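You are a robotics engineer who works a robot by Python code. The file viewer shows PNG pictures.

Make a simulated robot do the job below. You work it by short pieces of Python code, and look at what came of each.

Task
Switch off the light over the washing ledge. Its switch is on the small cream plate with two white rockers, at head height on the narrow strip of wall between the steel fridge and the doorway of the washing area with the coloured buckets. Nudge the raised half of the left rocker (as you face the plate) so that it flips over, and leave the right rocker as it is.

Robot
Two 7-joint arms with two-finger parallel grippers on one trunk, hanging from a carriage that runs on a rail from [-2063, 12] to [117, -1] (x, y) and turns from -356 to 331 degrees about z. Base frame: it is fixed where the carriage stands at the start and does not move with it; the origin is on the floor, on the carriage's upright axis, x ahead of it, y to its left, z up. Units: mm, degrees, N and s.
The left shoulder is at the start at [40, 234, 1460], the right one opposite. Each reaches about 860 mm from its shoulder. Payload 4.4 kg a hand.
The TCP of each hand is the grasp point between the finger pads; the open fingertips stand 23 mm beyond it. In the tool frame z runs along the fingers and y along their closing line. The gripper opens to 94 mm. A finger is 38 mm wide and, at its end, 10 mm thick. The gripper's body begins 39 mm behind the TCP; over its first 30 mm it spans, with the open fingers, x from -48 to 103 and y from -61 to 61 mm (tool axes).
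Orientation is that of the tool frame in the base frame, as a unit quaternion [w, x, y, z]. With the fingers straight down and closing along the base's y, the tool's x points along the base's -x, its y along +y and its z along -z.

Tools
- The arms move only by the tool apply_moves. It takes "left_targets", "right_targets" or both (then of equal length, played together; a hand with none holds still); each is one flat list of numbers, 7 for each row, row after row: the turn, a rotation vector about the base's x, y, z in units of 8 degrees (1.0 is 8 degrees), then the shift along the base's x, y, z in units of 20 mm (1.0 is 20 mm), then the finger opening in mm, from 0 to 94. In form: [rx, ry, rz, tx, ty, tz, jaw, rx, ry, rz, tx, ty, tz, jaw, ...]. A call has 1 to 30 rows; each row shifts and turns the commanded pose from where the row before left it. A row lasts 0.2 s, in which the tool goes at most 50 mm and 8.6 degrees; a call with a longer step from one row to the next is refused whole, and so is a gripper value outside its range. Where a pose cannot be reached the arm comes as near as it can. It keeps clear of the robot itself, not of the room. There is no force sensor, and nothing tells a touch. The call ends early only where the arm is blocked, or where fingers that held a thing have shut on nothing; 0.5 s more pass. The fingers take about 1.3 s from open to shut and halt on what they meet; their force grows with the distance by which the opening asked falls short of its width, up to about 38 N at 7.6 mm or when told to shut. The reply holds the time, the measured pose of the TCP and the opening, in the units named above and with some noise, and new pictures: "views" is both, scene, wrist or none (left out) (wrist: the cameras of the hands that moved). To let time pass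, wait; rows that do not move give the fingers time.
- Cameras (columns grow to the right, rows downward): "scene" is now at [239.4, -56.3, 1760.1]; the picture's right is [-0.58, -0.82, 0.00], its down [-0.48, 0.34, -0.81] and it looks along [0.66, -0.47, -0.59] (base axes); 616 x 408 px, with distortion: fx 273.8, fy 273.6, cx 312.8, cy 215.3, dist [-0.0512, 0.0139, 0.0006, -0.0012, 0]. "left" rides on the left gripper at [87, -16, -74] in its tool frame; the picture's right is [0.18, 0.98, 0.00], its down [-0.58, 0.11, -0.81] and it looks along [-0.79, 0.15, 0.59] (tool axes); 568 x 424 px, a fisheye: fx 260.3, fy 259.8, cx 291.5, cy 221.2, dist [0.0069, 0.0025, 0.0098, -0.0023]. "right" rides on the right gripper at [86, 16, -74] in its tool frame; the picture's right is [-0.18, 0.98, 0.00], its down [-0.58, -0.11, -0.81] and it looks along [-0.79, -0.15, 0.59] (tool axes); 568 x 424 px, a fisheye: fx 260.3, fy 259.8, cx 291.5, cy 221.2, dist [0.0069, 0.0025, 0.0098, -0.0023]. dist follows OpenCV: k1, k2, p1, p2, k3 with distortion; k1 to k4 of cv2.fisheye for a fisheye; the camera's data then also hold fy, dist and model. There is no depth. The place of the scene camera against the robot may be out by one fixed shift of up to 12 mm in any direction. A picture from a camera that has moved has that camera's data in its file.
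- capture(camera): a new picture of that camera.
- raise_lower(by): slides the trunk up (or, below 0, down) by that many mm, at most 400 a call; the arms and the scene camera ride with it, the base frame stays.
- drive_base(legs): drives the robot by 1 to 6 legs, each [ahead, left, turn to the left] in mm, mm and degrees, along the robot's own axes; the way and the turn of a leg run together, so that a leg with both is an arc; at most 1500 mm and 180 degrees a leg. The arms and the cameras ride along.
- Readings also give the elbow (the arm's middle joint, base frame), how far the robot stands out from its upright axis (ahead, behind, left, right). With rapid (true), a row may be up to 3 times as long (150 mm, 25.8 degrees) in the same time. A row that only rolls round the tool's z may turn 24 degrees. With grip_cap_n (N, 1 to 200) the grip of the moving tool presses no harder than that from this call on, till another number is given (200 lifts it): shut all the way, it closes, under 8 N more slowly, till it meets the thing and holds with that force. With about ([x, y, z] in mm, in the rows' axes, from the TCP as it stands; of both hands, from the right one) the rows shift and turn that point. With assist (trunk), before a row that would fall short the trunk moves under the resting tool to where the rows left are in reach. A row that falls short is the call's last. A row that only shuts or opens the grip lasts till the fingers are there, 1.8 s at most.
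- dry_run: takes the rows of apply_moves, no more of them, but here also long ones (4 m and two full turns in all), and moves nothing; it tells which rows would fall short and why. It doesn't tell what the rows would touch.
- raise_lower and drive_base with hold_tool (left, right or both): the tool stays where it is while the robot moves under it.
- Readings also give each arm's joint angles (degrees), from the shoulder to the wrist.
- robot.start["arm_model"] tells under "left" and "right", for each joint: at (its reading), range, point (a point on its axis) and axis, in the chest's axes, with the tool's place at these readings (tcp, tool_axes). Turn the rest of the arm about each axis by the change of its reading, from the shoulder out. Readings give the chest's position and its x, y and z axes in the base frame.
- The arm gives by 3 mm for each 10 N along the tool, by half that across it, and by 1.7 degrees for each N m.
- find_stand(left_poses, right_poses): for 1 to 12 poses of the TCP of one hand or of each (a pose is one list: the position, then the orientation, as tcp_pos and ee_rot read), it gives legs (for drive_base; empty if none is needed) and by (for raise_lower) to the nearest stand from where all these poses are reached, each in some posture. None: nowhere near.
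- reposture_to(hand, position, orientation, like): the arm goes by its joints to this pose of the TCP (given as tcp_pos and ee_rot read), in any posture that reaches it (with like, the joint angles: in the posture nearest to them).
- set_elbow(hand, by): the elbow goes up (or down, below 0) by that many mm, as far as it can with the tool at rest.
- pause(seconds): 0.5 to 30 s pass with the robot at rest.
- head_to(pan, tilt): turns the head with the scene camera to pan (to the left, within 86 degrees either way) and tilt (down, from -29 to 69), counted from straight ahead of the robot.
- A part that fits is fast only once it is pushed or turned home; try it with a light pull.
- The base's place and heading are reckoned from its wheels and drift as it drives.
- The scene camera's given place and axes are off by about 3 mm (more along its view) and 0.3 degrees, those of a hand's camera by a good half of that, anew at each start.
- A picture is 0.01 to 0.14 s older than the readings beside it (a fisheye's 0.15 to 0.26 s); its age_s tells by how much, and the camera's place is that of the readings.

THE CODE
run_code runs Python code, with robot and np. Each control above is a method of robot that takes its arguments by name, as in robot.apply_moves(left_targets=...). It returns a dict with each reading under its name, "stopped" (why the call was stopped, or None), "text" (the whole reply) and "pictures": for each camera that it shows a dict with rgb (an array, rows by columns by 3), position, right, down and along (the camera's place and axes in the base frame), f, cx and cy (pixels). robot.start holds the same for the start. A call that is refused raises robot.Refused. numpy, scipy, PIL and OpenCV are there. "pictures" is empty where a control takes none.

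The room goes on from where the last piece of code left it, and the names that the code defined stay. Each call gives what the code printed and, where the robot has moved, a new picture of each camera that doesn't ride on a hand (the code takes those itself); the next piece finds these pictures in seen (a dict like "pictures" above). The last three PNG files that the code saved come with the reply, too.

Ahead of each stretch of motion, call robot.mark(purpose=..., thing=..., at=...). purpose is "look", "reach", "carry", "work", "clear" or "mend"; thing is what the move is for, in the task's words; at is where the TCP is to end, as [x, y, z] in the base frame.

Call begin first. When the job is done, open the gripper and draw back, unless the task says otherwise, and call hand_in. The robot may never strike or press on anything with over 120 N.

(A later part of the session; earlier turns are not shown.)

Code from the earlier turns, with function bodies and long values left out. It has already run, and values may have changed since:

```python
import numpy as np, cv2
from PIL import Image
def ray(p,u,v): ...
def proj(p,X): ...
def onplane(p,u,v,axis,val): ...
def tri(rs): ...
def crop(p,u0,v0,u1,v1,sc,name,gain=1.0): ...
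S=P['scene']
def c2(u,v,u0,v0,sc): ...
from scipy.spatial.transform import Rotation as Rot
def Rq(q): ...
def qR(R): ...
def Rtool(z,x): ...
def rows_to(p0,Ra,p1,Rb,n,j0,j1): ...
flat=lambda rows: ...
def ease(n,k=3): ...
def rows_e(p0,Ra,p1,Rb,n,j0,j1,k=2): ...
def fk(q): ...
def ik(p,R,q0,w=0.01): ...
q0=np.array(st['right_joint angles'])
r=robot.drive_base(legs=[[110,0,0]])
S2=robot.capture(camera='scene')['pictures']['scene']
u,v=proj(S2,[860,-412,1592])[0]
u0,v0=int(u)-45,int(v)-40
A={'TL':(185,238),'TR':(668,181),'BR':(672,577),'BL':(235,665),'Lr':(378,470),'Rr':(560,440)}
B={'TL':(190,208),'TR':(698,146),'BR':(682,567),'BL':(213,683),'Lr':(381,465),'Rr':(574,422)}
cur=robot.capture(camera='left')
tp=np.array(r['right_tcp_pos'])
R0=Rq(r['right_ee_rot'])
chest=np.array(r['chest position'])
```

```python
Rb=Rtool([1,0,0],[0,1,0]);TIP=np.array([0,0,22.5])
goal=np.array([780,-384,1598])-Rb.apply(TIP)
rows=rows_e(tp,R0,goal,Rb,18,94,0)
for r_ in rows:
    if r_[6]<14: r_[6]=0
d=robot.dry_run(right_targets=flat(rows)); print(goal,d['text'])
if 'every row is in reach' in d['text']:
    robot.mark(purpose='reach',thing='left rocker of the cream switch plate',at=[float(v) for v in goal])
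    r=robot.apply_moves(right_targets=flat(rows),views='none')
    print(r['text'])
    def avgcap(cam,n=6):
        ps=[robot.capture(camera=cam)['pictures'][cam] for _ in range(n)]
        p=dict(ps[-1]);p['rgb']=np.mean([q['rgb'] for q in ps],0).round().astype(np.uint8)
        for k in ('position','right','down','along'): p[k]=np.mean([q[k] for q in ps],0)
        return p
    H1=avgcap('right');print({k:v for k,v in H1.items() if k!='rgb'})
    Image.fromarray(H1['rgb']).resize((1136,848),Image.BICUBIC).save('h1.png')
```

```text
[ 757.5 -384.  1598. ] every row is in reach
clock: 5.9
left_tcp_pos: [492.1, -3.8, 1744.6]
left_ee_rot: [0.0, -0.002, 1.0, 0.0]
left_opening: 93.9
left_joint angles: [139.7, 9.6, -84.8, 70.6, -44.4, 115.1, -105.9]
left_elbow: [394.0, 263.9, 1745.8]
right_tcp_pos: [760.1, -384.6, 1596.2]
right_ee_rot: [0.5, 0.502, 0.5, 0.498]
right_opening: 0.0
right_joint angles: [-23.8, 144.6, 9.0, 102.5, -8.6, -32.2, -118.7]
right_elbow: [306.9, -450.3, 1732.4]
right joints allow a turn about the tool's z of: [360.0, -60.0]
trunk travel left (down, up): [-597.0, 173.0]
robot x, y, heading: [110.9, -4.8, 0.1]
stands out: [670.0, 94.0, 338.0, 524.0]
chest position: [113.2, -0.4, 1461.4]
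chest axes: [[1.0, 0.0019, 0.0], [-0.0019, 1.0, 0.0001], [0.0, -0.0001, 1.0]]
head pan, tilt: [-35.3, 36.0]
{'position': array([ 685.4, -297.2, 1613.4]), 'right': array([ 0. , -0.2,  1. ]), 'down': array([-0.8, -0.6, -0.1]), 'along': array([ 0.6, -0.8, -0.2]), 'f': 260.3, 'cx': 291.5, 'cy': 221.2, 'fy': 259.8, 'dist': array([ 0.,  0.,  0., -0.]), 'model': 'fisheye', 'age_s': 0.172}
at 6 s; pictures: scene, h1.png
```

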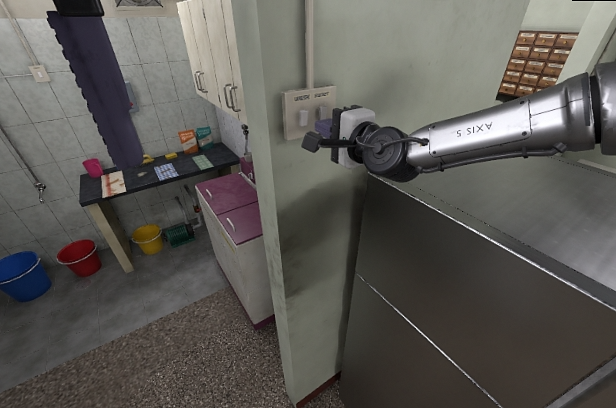

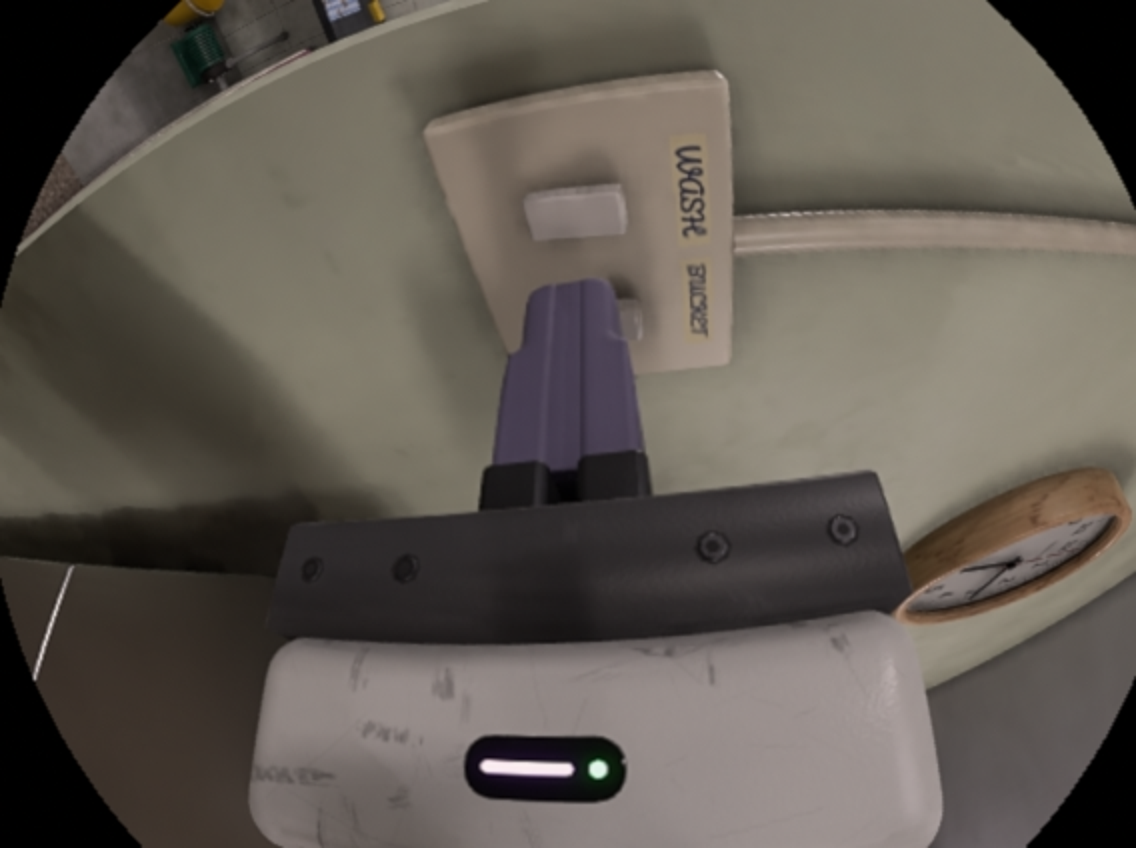

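```python
crop(H1,250,80,330,135,14,'z1.png',1.5)
def rect(p,x,y0,y1,z0,z1,sc,name,gain=1.5):
    ys=np.arange(y0,y1,-1/sc);zs=np.arange(z1,z0,-1/sc)
    Y,Z=np.meshgrid(ys,zs);uv=proj(p,np.c_[np.full(Y.size,x),Y.ravel(),Z.ravel()]).reshape(Y.shape+(2,)).astype(np.float32)
    im=cv2.remap(p['rgb'],uv[...,0],uv[...,1],cv2.INTER_CUBIC)
    Image.fromarray(np.clip(im*float(gain),0,255).astype(np.uint8)).save(name)
rect(H1,860,-320,-500,1520,1660,6,'rect.png')
crop(H1,200,20,380,200,6,'z2.png',1.5)
```

```text
at 6 s; pictures: z1.png, rect.png, z2.png
```

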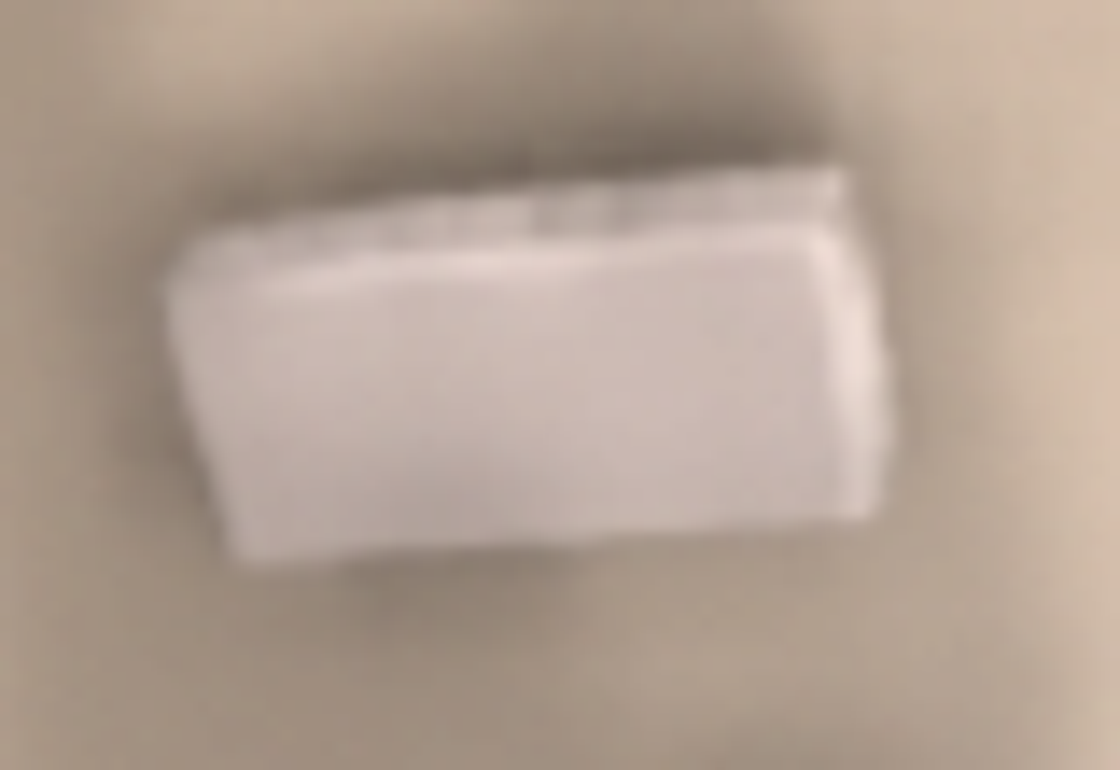

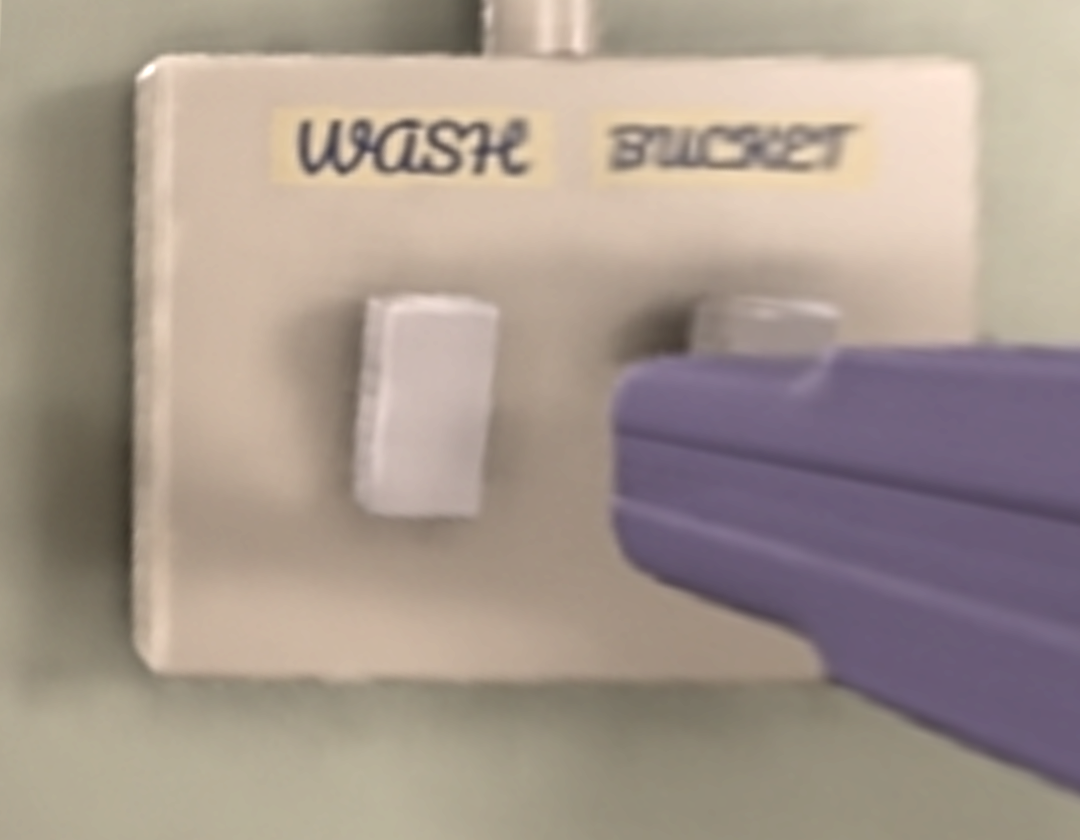

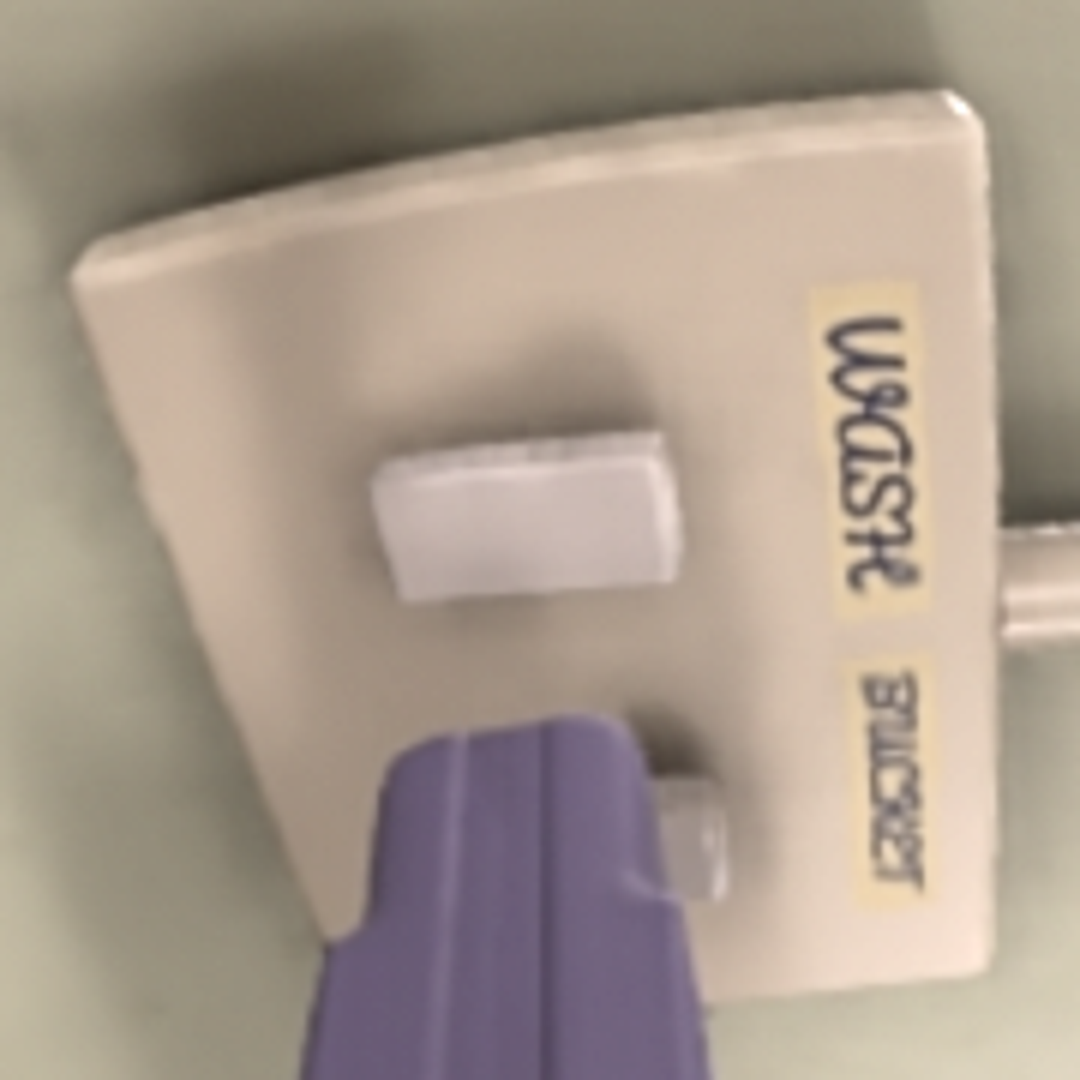

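```python
def fromrect(u,v,x=860,y0=-320,z1=1660,sc=6): return np.array([x,y0-u/sc,z1-v/sc])
def rayto(p,X): d=X-p['position'];return p['position'],d/np.linalg.norm(d)
C={'TL':(166,58),'TR':(976,59),'BL':(164,674),'Lr':(434,412)}
for k in C:
    print(k,tri([rayto(H1,fromrect(*C[k])),ray(S2,*c2(*B[k],266,72,10))]))
for x in (848,851,854,857):
    pts={k:(lambda o,d:o+d*(x-o[0])/d[0])(*rayto(H1,fromrect(*C[k]))) for k in C}
    ps={k:onplane(S2,*c2(*B[k],266,72,10),0,x) for k in B}
    print(x,'hand w,h',pts['TL'][1]-pts['TR'][1],pts['TL'][2]-pts['BL'][2],'scene',ps['TL'][1]-ps['TR'][1],ps['TL'][2]-ps['BL'][2], 'centre',(pts['TR']+pts['BL'])/2,(ps['TR']+ps['BL'])/2)
for x in (838,842,846):
    print(x,[(lambda o,d:o+d*(x-o[0])/d[0])(*rayto(H1,fromrect(*uv))) for uv in [(392,305),(498,305),(372,516),(478,516)]])
tp=np.array(r['right_tcp_pos']);Rn=Rq(r['right_ee_rot'])
im=cv2.resize(H1['rgb'][120:200,240:330],None,fx=10,fy=10,interpolation=cv2.INTER_CUBIC)
for x,col in ((19,(255,255,0)),(16,(0,255,0))):
    for y in (-10,0,10):
        u,v=proj(H1,tp+Rn.apply([x,y,23]))[0]
        cv2.circle(im,(int((u-240+.5)*10),int((v-120+.5)*10)),4,col,-1)
Image.fromarray(im).save('tip.png')
S3=avgcap('scene');im=cv2.resize(S3['rgb'][72:162,266:366],None,fx=10,fy=10,interpolation=cv2.INTER_CUBIC)
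for x in (-17,17):
    for y in (-10,10):
        u,v=proj(S3,tp+Rn.apply([x,y,23]))[0]
        cv2.circle(im,(int((u-266+.5)*10),int((v-72+.5)*10)),4,(255,255,0),-1)
Image.fromarray(im).save('tips.png')
```

```text
TL (array([ 845.7, -341.2, 1645.8]), [2.552413393157248, 2.5524133931573103])
TR (array([ 836. , -457.5, 1645.1]), [0.22901713901717416, 0.22901713901714021])
BL (array([ 863.6, -348.2, 1543.8]), [2.3679891322939226, 2.3679891322936166])
Lr (array([ 827.6, -372.4, 1594.6]), [2.187271966150658, 2.1872719661505005])
848 hand w,h 125.72164948453604 95.61053837342502 scene 127.6329608798008 96.2388585773765 centre [ 848.  -406.9 1599.9] [ 848.  -403.5 1595. ]
851 hand w,h 128.04123711340202 97.3745704467351 scene 128.4046232793159 96.8207138287512 centre [ 851.  -408.9 1599.7] [ 851.  -405.6 1594. ]
854 hand w,h 130.360824742268 99.13860252004565 scene 129.17628567883094 97.40256908012589 centre [ 854.  -411.  1599.4] [ 854.  -407.7 1593. ]
857 hand w,h 132.6804123711339 100.90263459335597 scene 129.9479480783461 97.98442433150058 centre [ 857.  -413.  1599.2] [ 857.  -409.8 1592. ]
838 [array([ 838. , -374.2, 1609.7]), array([ 838. , -389.7, 1609.7]), array([ 838. , -371.3, 1579. ]), array([ 838. , -386.8, 1579. ])]
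842 [array([ 842. , -376.2, 1609.6]), array([ 842. , -392.1, 1609.6]), array([ 842. , -373.3, 1578.1]), array([ 842. , -389.1, 1578.1])]
846 [array([ 846. , -378.3, 1609.5]), array([ 846. , -394.5, 1609.5]), array([ 846. , -375.2, 1577.2]), array([ 846. , -391.5, 1577.2])]
at 6 s; pictures: tip.png, tips.png
```

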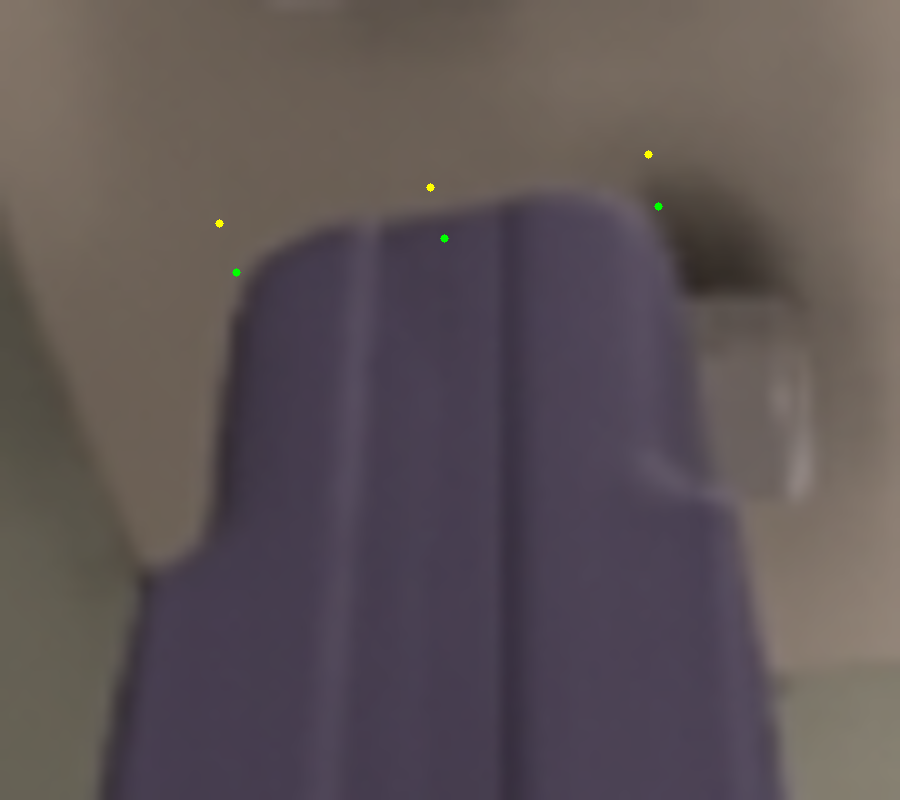

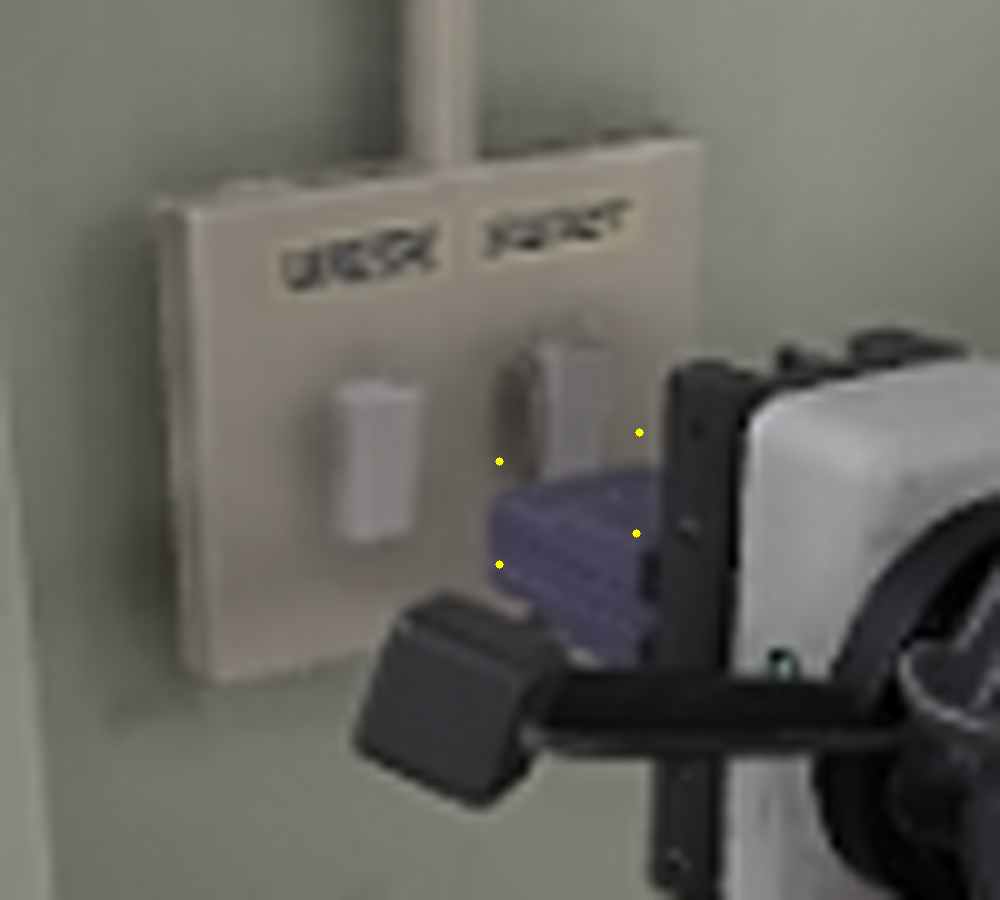

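```python
goal=np.array([802.,-383.,1610.])
robot.mark(purpose='reach',thing='raised upper half of the left rocker',at=[float(v) for v in goal])
r=robot.apply_moves(right_targets=flat(rows_e(tp,Rn,goal,Rn,4,0,0)),views='none')
print(r['text'])
H2=avgcap('right');print(H2['position'])
rect(H1,852,-320,-500,1520,1660,6,'rect1.png')
rect(H2,852,-320,-500,1520,1660,6,'rect2.png')
```

```text
clock: 7.1
left_tcp_pos: [492.1, -3.8, 1744.6]
left_ee_rot: [0.0, -0.002, 1.0, 0.0]
left_opening: 93.9
left_joint angles: [139.7, 9.6, -84.8, 70.6, -44.4, 115.1, -105.9]
left_elbow: [392.8, 264.0, 1746.4]
right_tcp_pos: [800.4, -382.9, 1610.4]
right_ee_rot: [0.5, 0.502, 0.5, 0.498]
right_opening: 0.0
right_joint angles: [-30.7, 142.4, 18.6, 93.0, -1.7, -26.9, -129.8]
right_elbow: [335.4, -456.6, 1705.0]
right joints allow a turn about the tool's z of: [360.0, -50.0]
trunk travel left (down, up): [-597.0, 173.0]
robot x, y, heading: [110.9, -4.8, 0.1]
stands out: [710.0, 94.0, 338.0, 534.0]
chest position: [112.8, -1.3, 1459.4]
chest axes: [[1.0, 0.0019, -0.0001], [-0.0019, 1.0, 0.0], [0.0001, 0.0, 1.0]]
head pan, tilt: [-35.3, 36.0]
[ 726.7 -295.5 1628.6]
at 7 s; pictures: scene, rect1.png, rect2.png
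```

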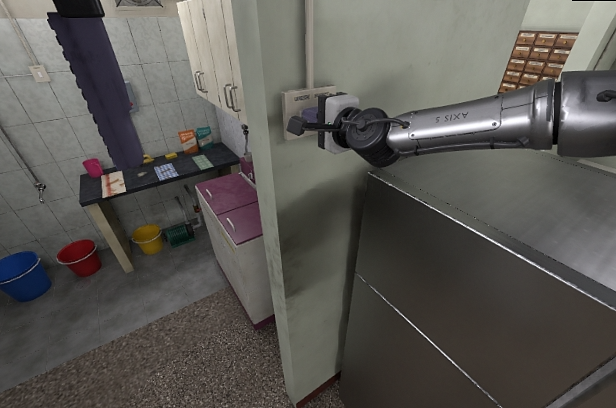

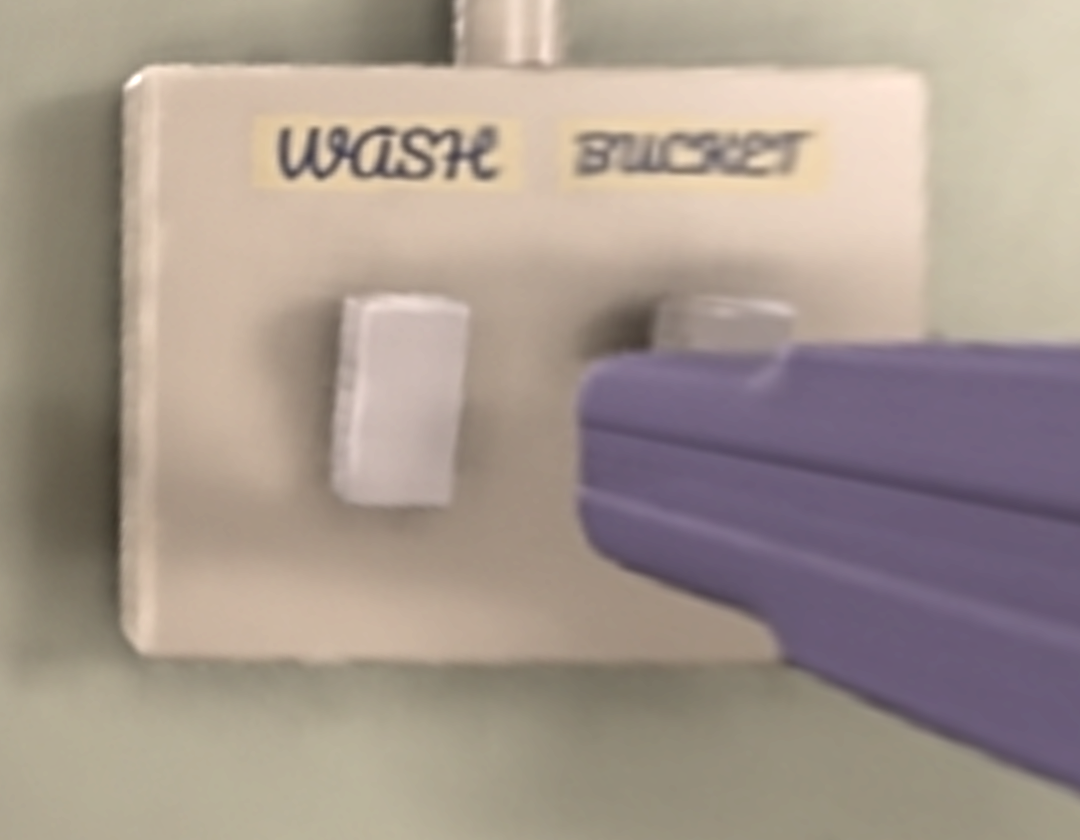

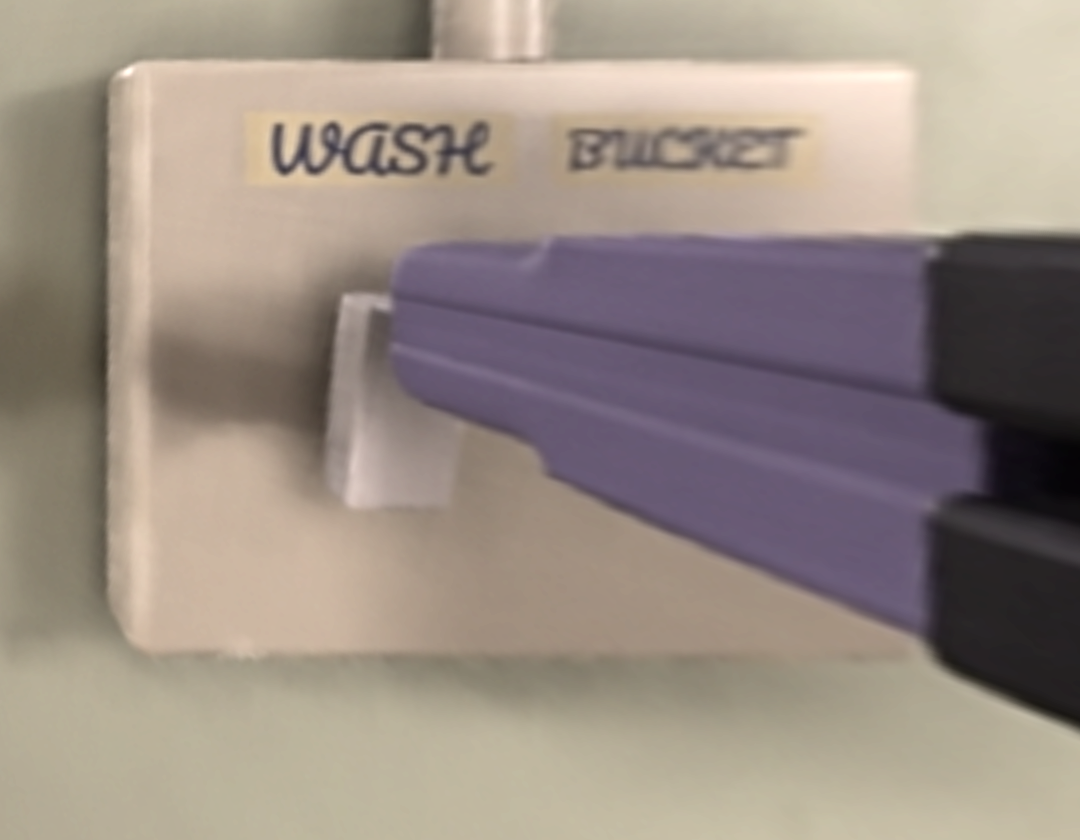

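```python
Sb=avgcap('scene');Lb=avgcap('left')
robot.mark(purpose='work',thing='raised upper half of the left rocker',at=[825.5,-383.,1610.])
rows=[[0,0,0,d/20,0,0,0] for d in (7,8,4.5,3,2.5)]
r=robot.apply_moves(right_targets=flat(rows),views='none')
print(r['stopped'],r['right_tcp_pos'],r['right_ee_rot'])
H3=avgcap('right');print(H3['position'])
rect(H3,852,-320,-500,1520,1660,6,'rect3.png')
Image.fromarray(H3['rgb']).resize((1136,848),Image.BICUBIC).save('h3.png')
```

```text
None [819.9, -382.9, 1612.8] [0.499, 0.502, 0.501, 0.498]
[ 745.4 -294.8 1629.5]
at 8 s; pictures: scene, rect3.png, h3.png
```

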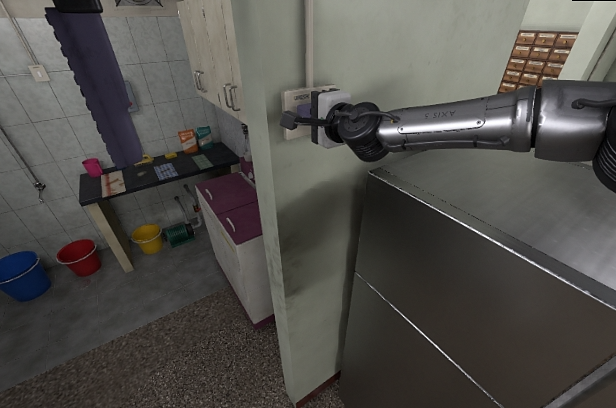

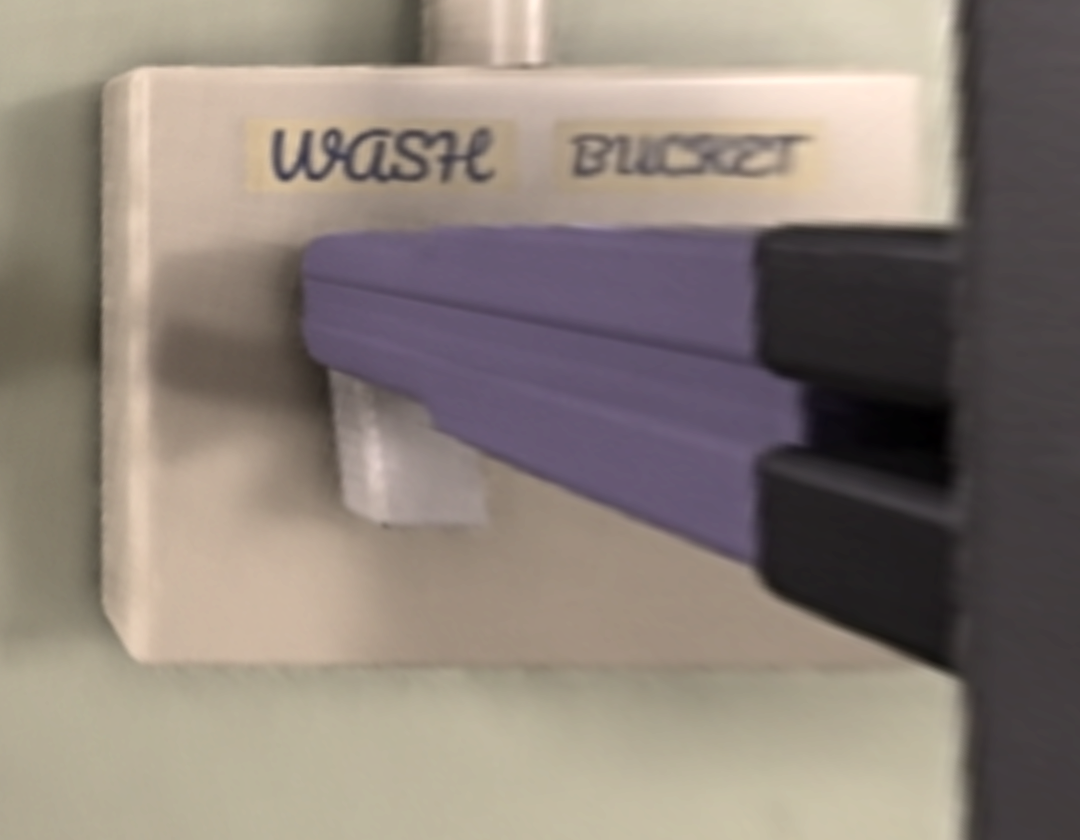

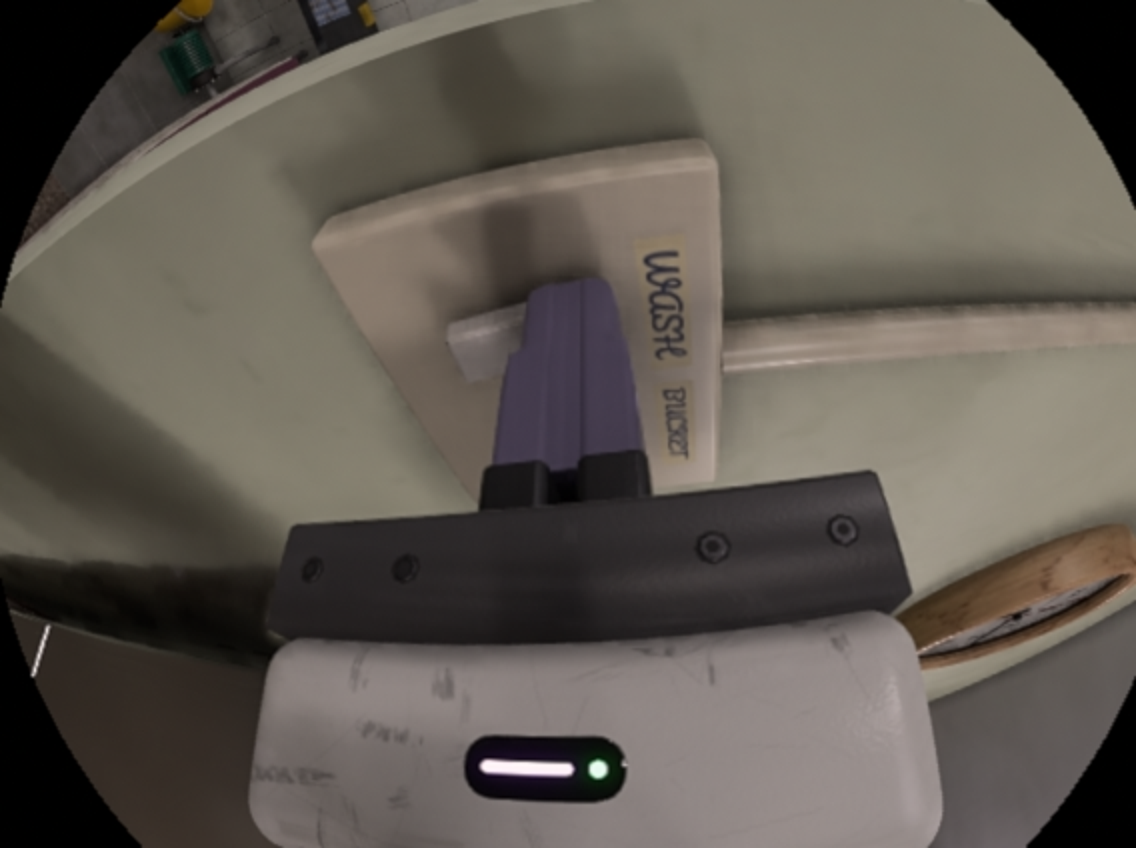

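```python
ds=[10,20,28,30,28,20,10];js=[0,0,25,50,75,94,94]
rows=[[0,0,0,-d/20,0,0,j] for d,j in zip(ds,js)]
d=robot.dry_run(right_targets=flat(rows));print(d['text'])
if 'every row is in reach' in d['text']:
    robot.mark(purpose='clear',thing='left rocker of the cream switch plate',at=[679.,-383.,1610.])
    r=robot.apply_moves(right_targets=flat(rows),views='none')
    print(r['text'])
    H4=avgcap('right');S4=avgcap('scene')
    rect(H4,852,-320,-500,1520,1660,6,'rect4.png')
    Image.fromarray(np.hstack([S3['rgb'],S4['rgb']])).save('ba.png')
    crop(S4,266,72,356,152,10,'c4.png',1.3)
```

```text
every row is in reach
clock: 10.2
left_tcp_pos: [492.4, -3.3, 1743.1]
left_ee_rot: [0.0, -0.002, 1.0, -0.001]
left_opening: 93.9
left_joint angles: [139.6, 9.7, -84.8, 70.7, -44.4, 115.0, -105.9]
left_elbow: [394.0, 266.6, 1751.0]
right_tcp_pos: [680.6, -382.7, 1612.9]
right_ee_rot: [0.501, 0.502, 0.499, 0.499]
right_opening: 94.0
right_joint angles: [-10.9, 131.3, 11.4, 116.9, 6.1, -34.6, -144.6]
right_elbow: [233.4, -512.6, 1701.3]
right joints allow a turn about the tool's z of: [360.0, -60.0]
trunk travel left (down, up): [-597.0, 173.0]
robot x, y, heading: [110.9, -4.8, 0.1]
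stands out: [589.0, 94.0, 338.0, 595.0]
chest position: [114.0, -1.2, 1460.1]
chest axes: [[1.0, 0.0019, 0.0], [-0.0019, 1.0, 0.0], [0.0, 0.0, 1.0]]
head pan, tilt: [-35.3, 36.0]
at 10 s; pictures: scene, rect4.png, ba.png, c4.png
```

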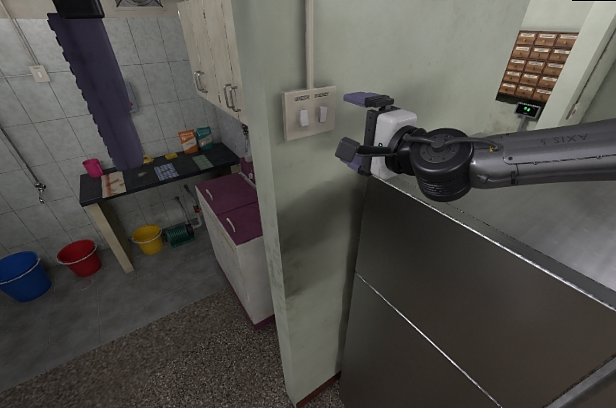

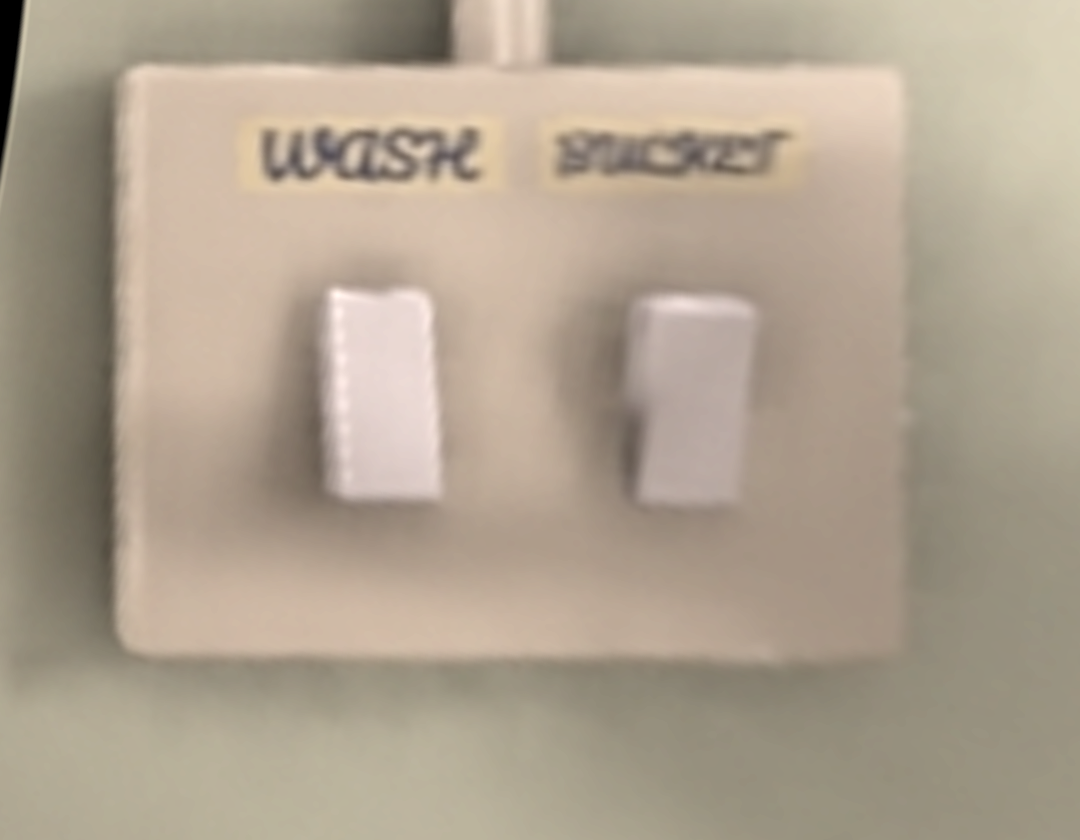

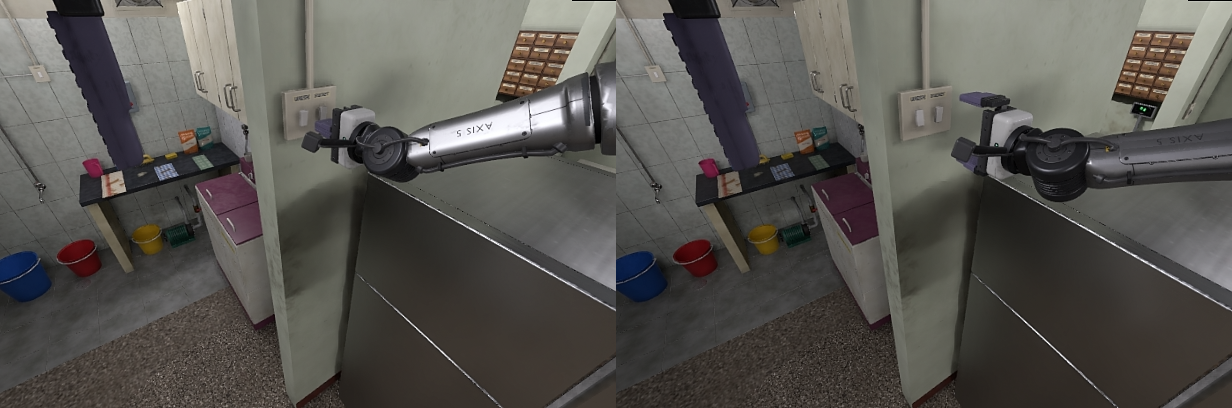

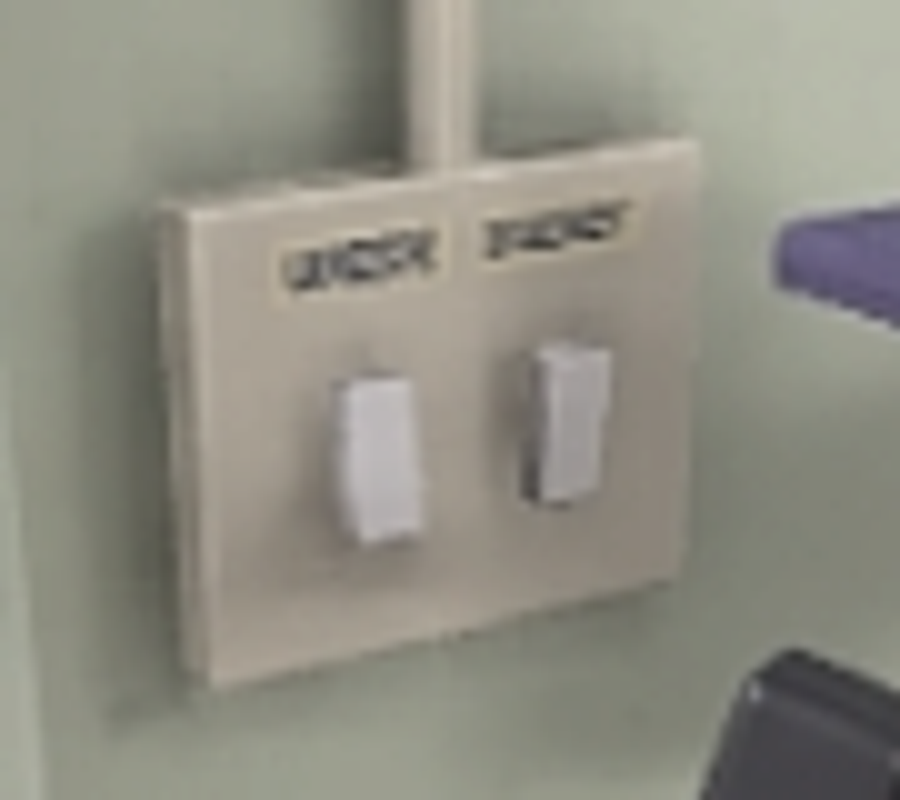

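Request:
hand_in()

```text
Handed in.
```

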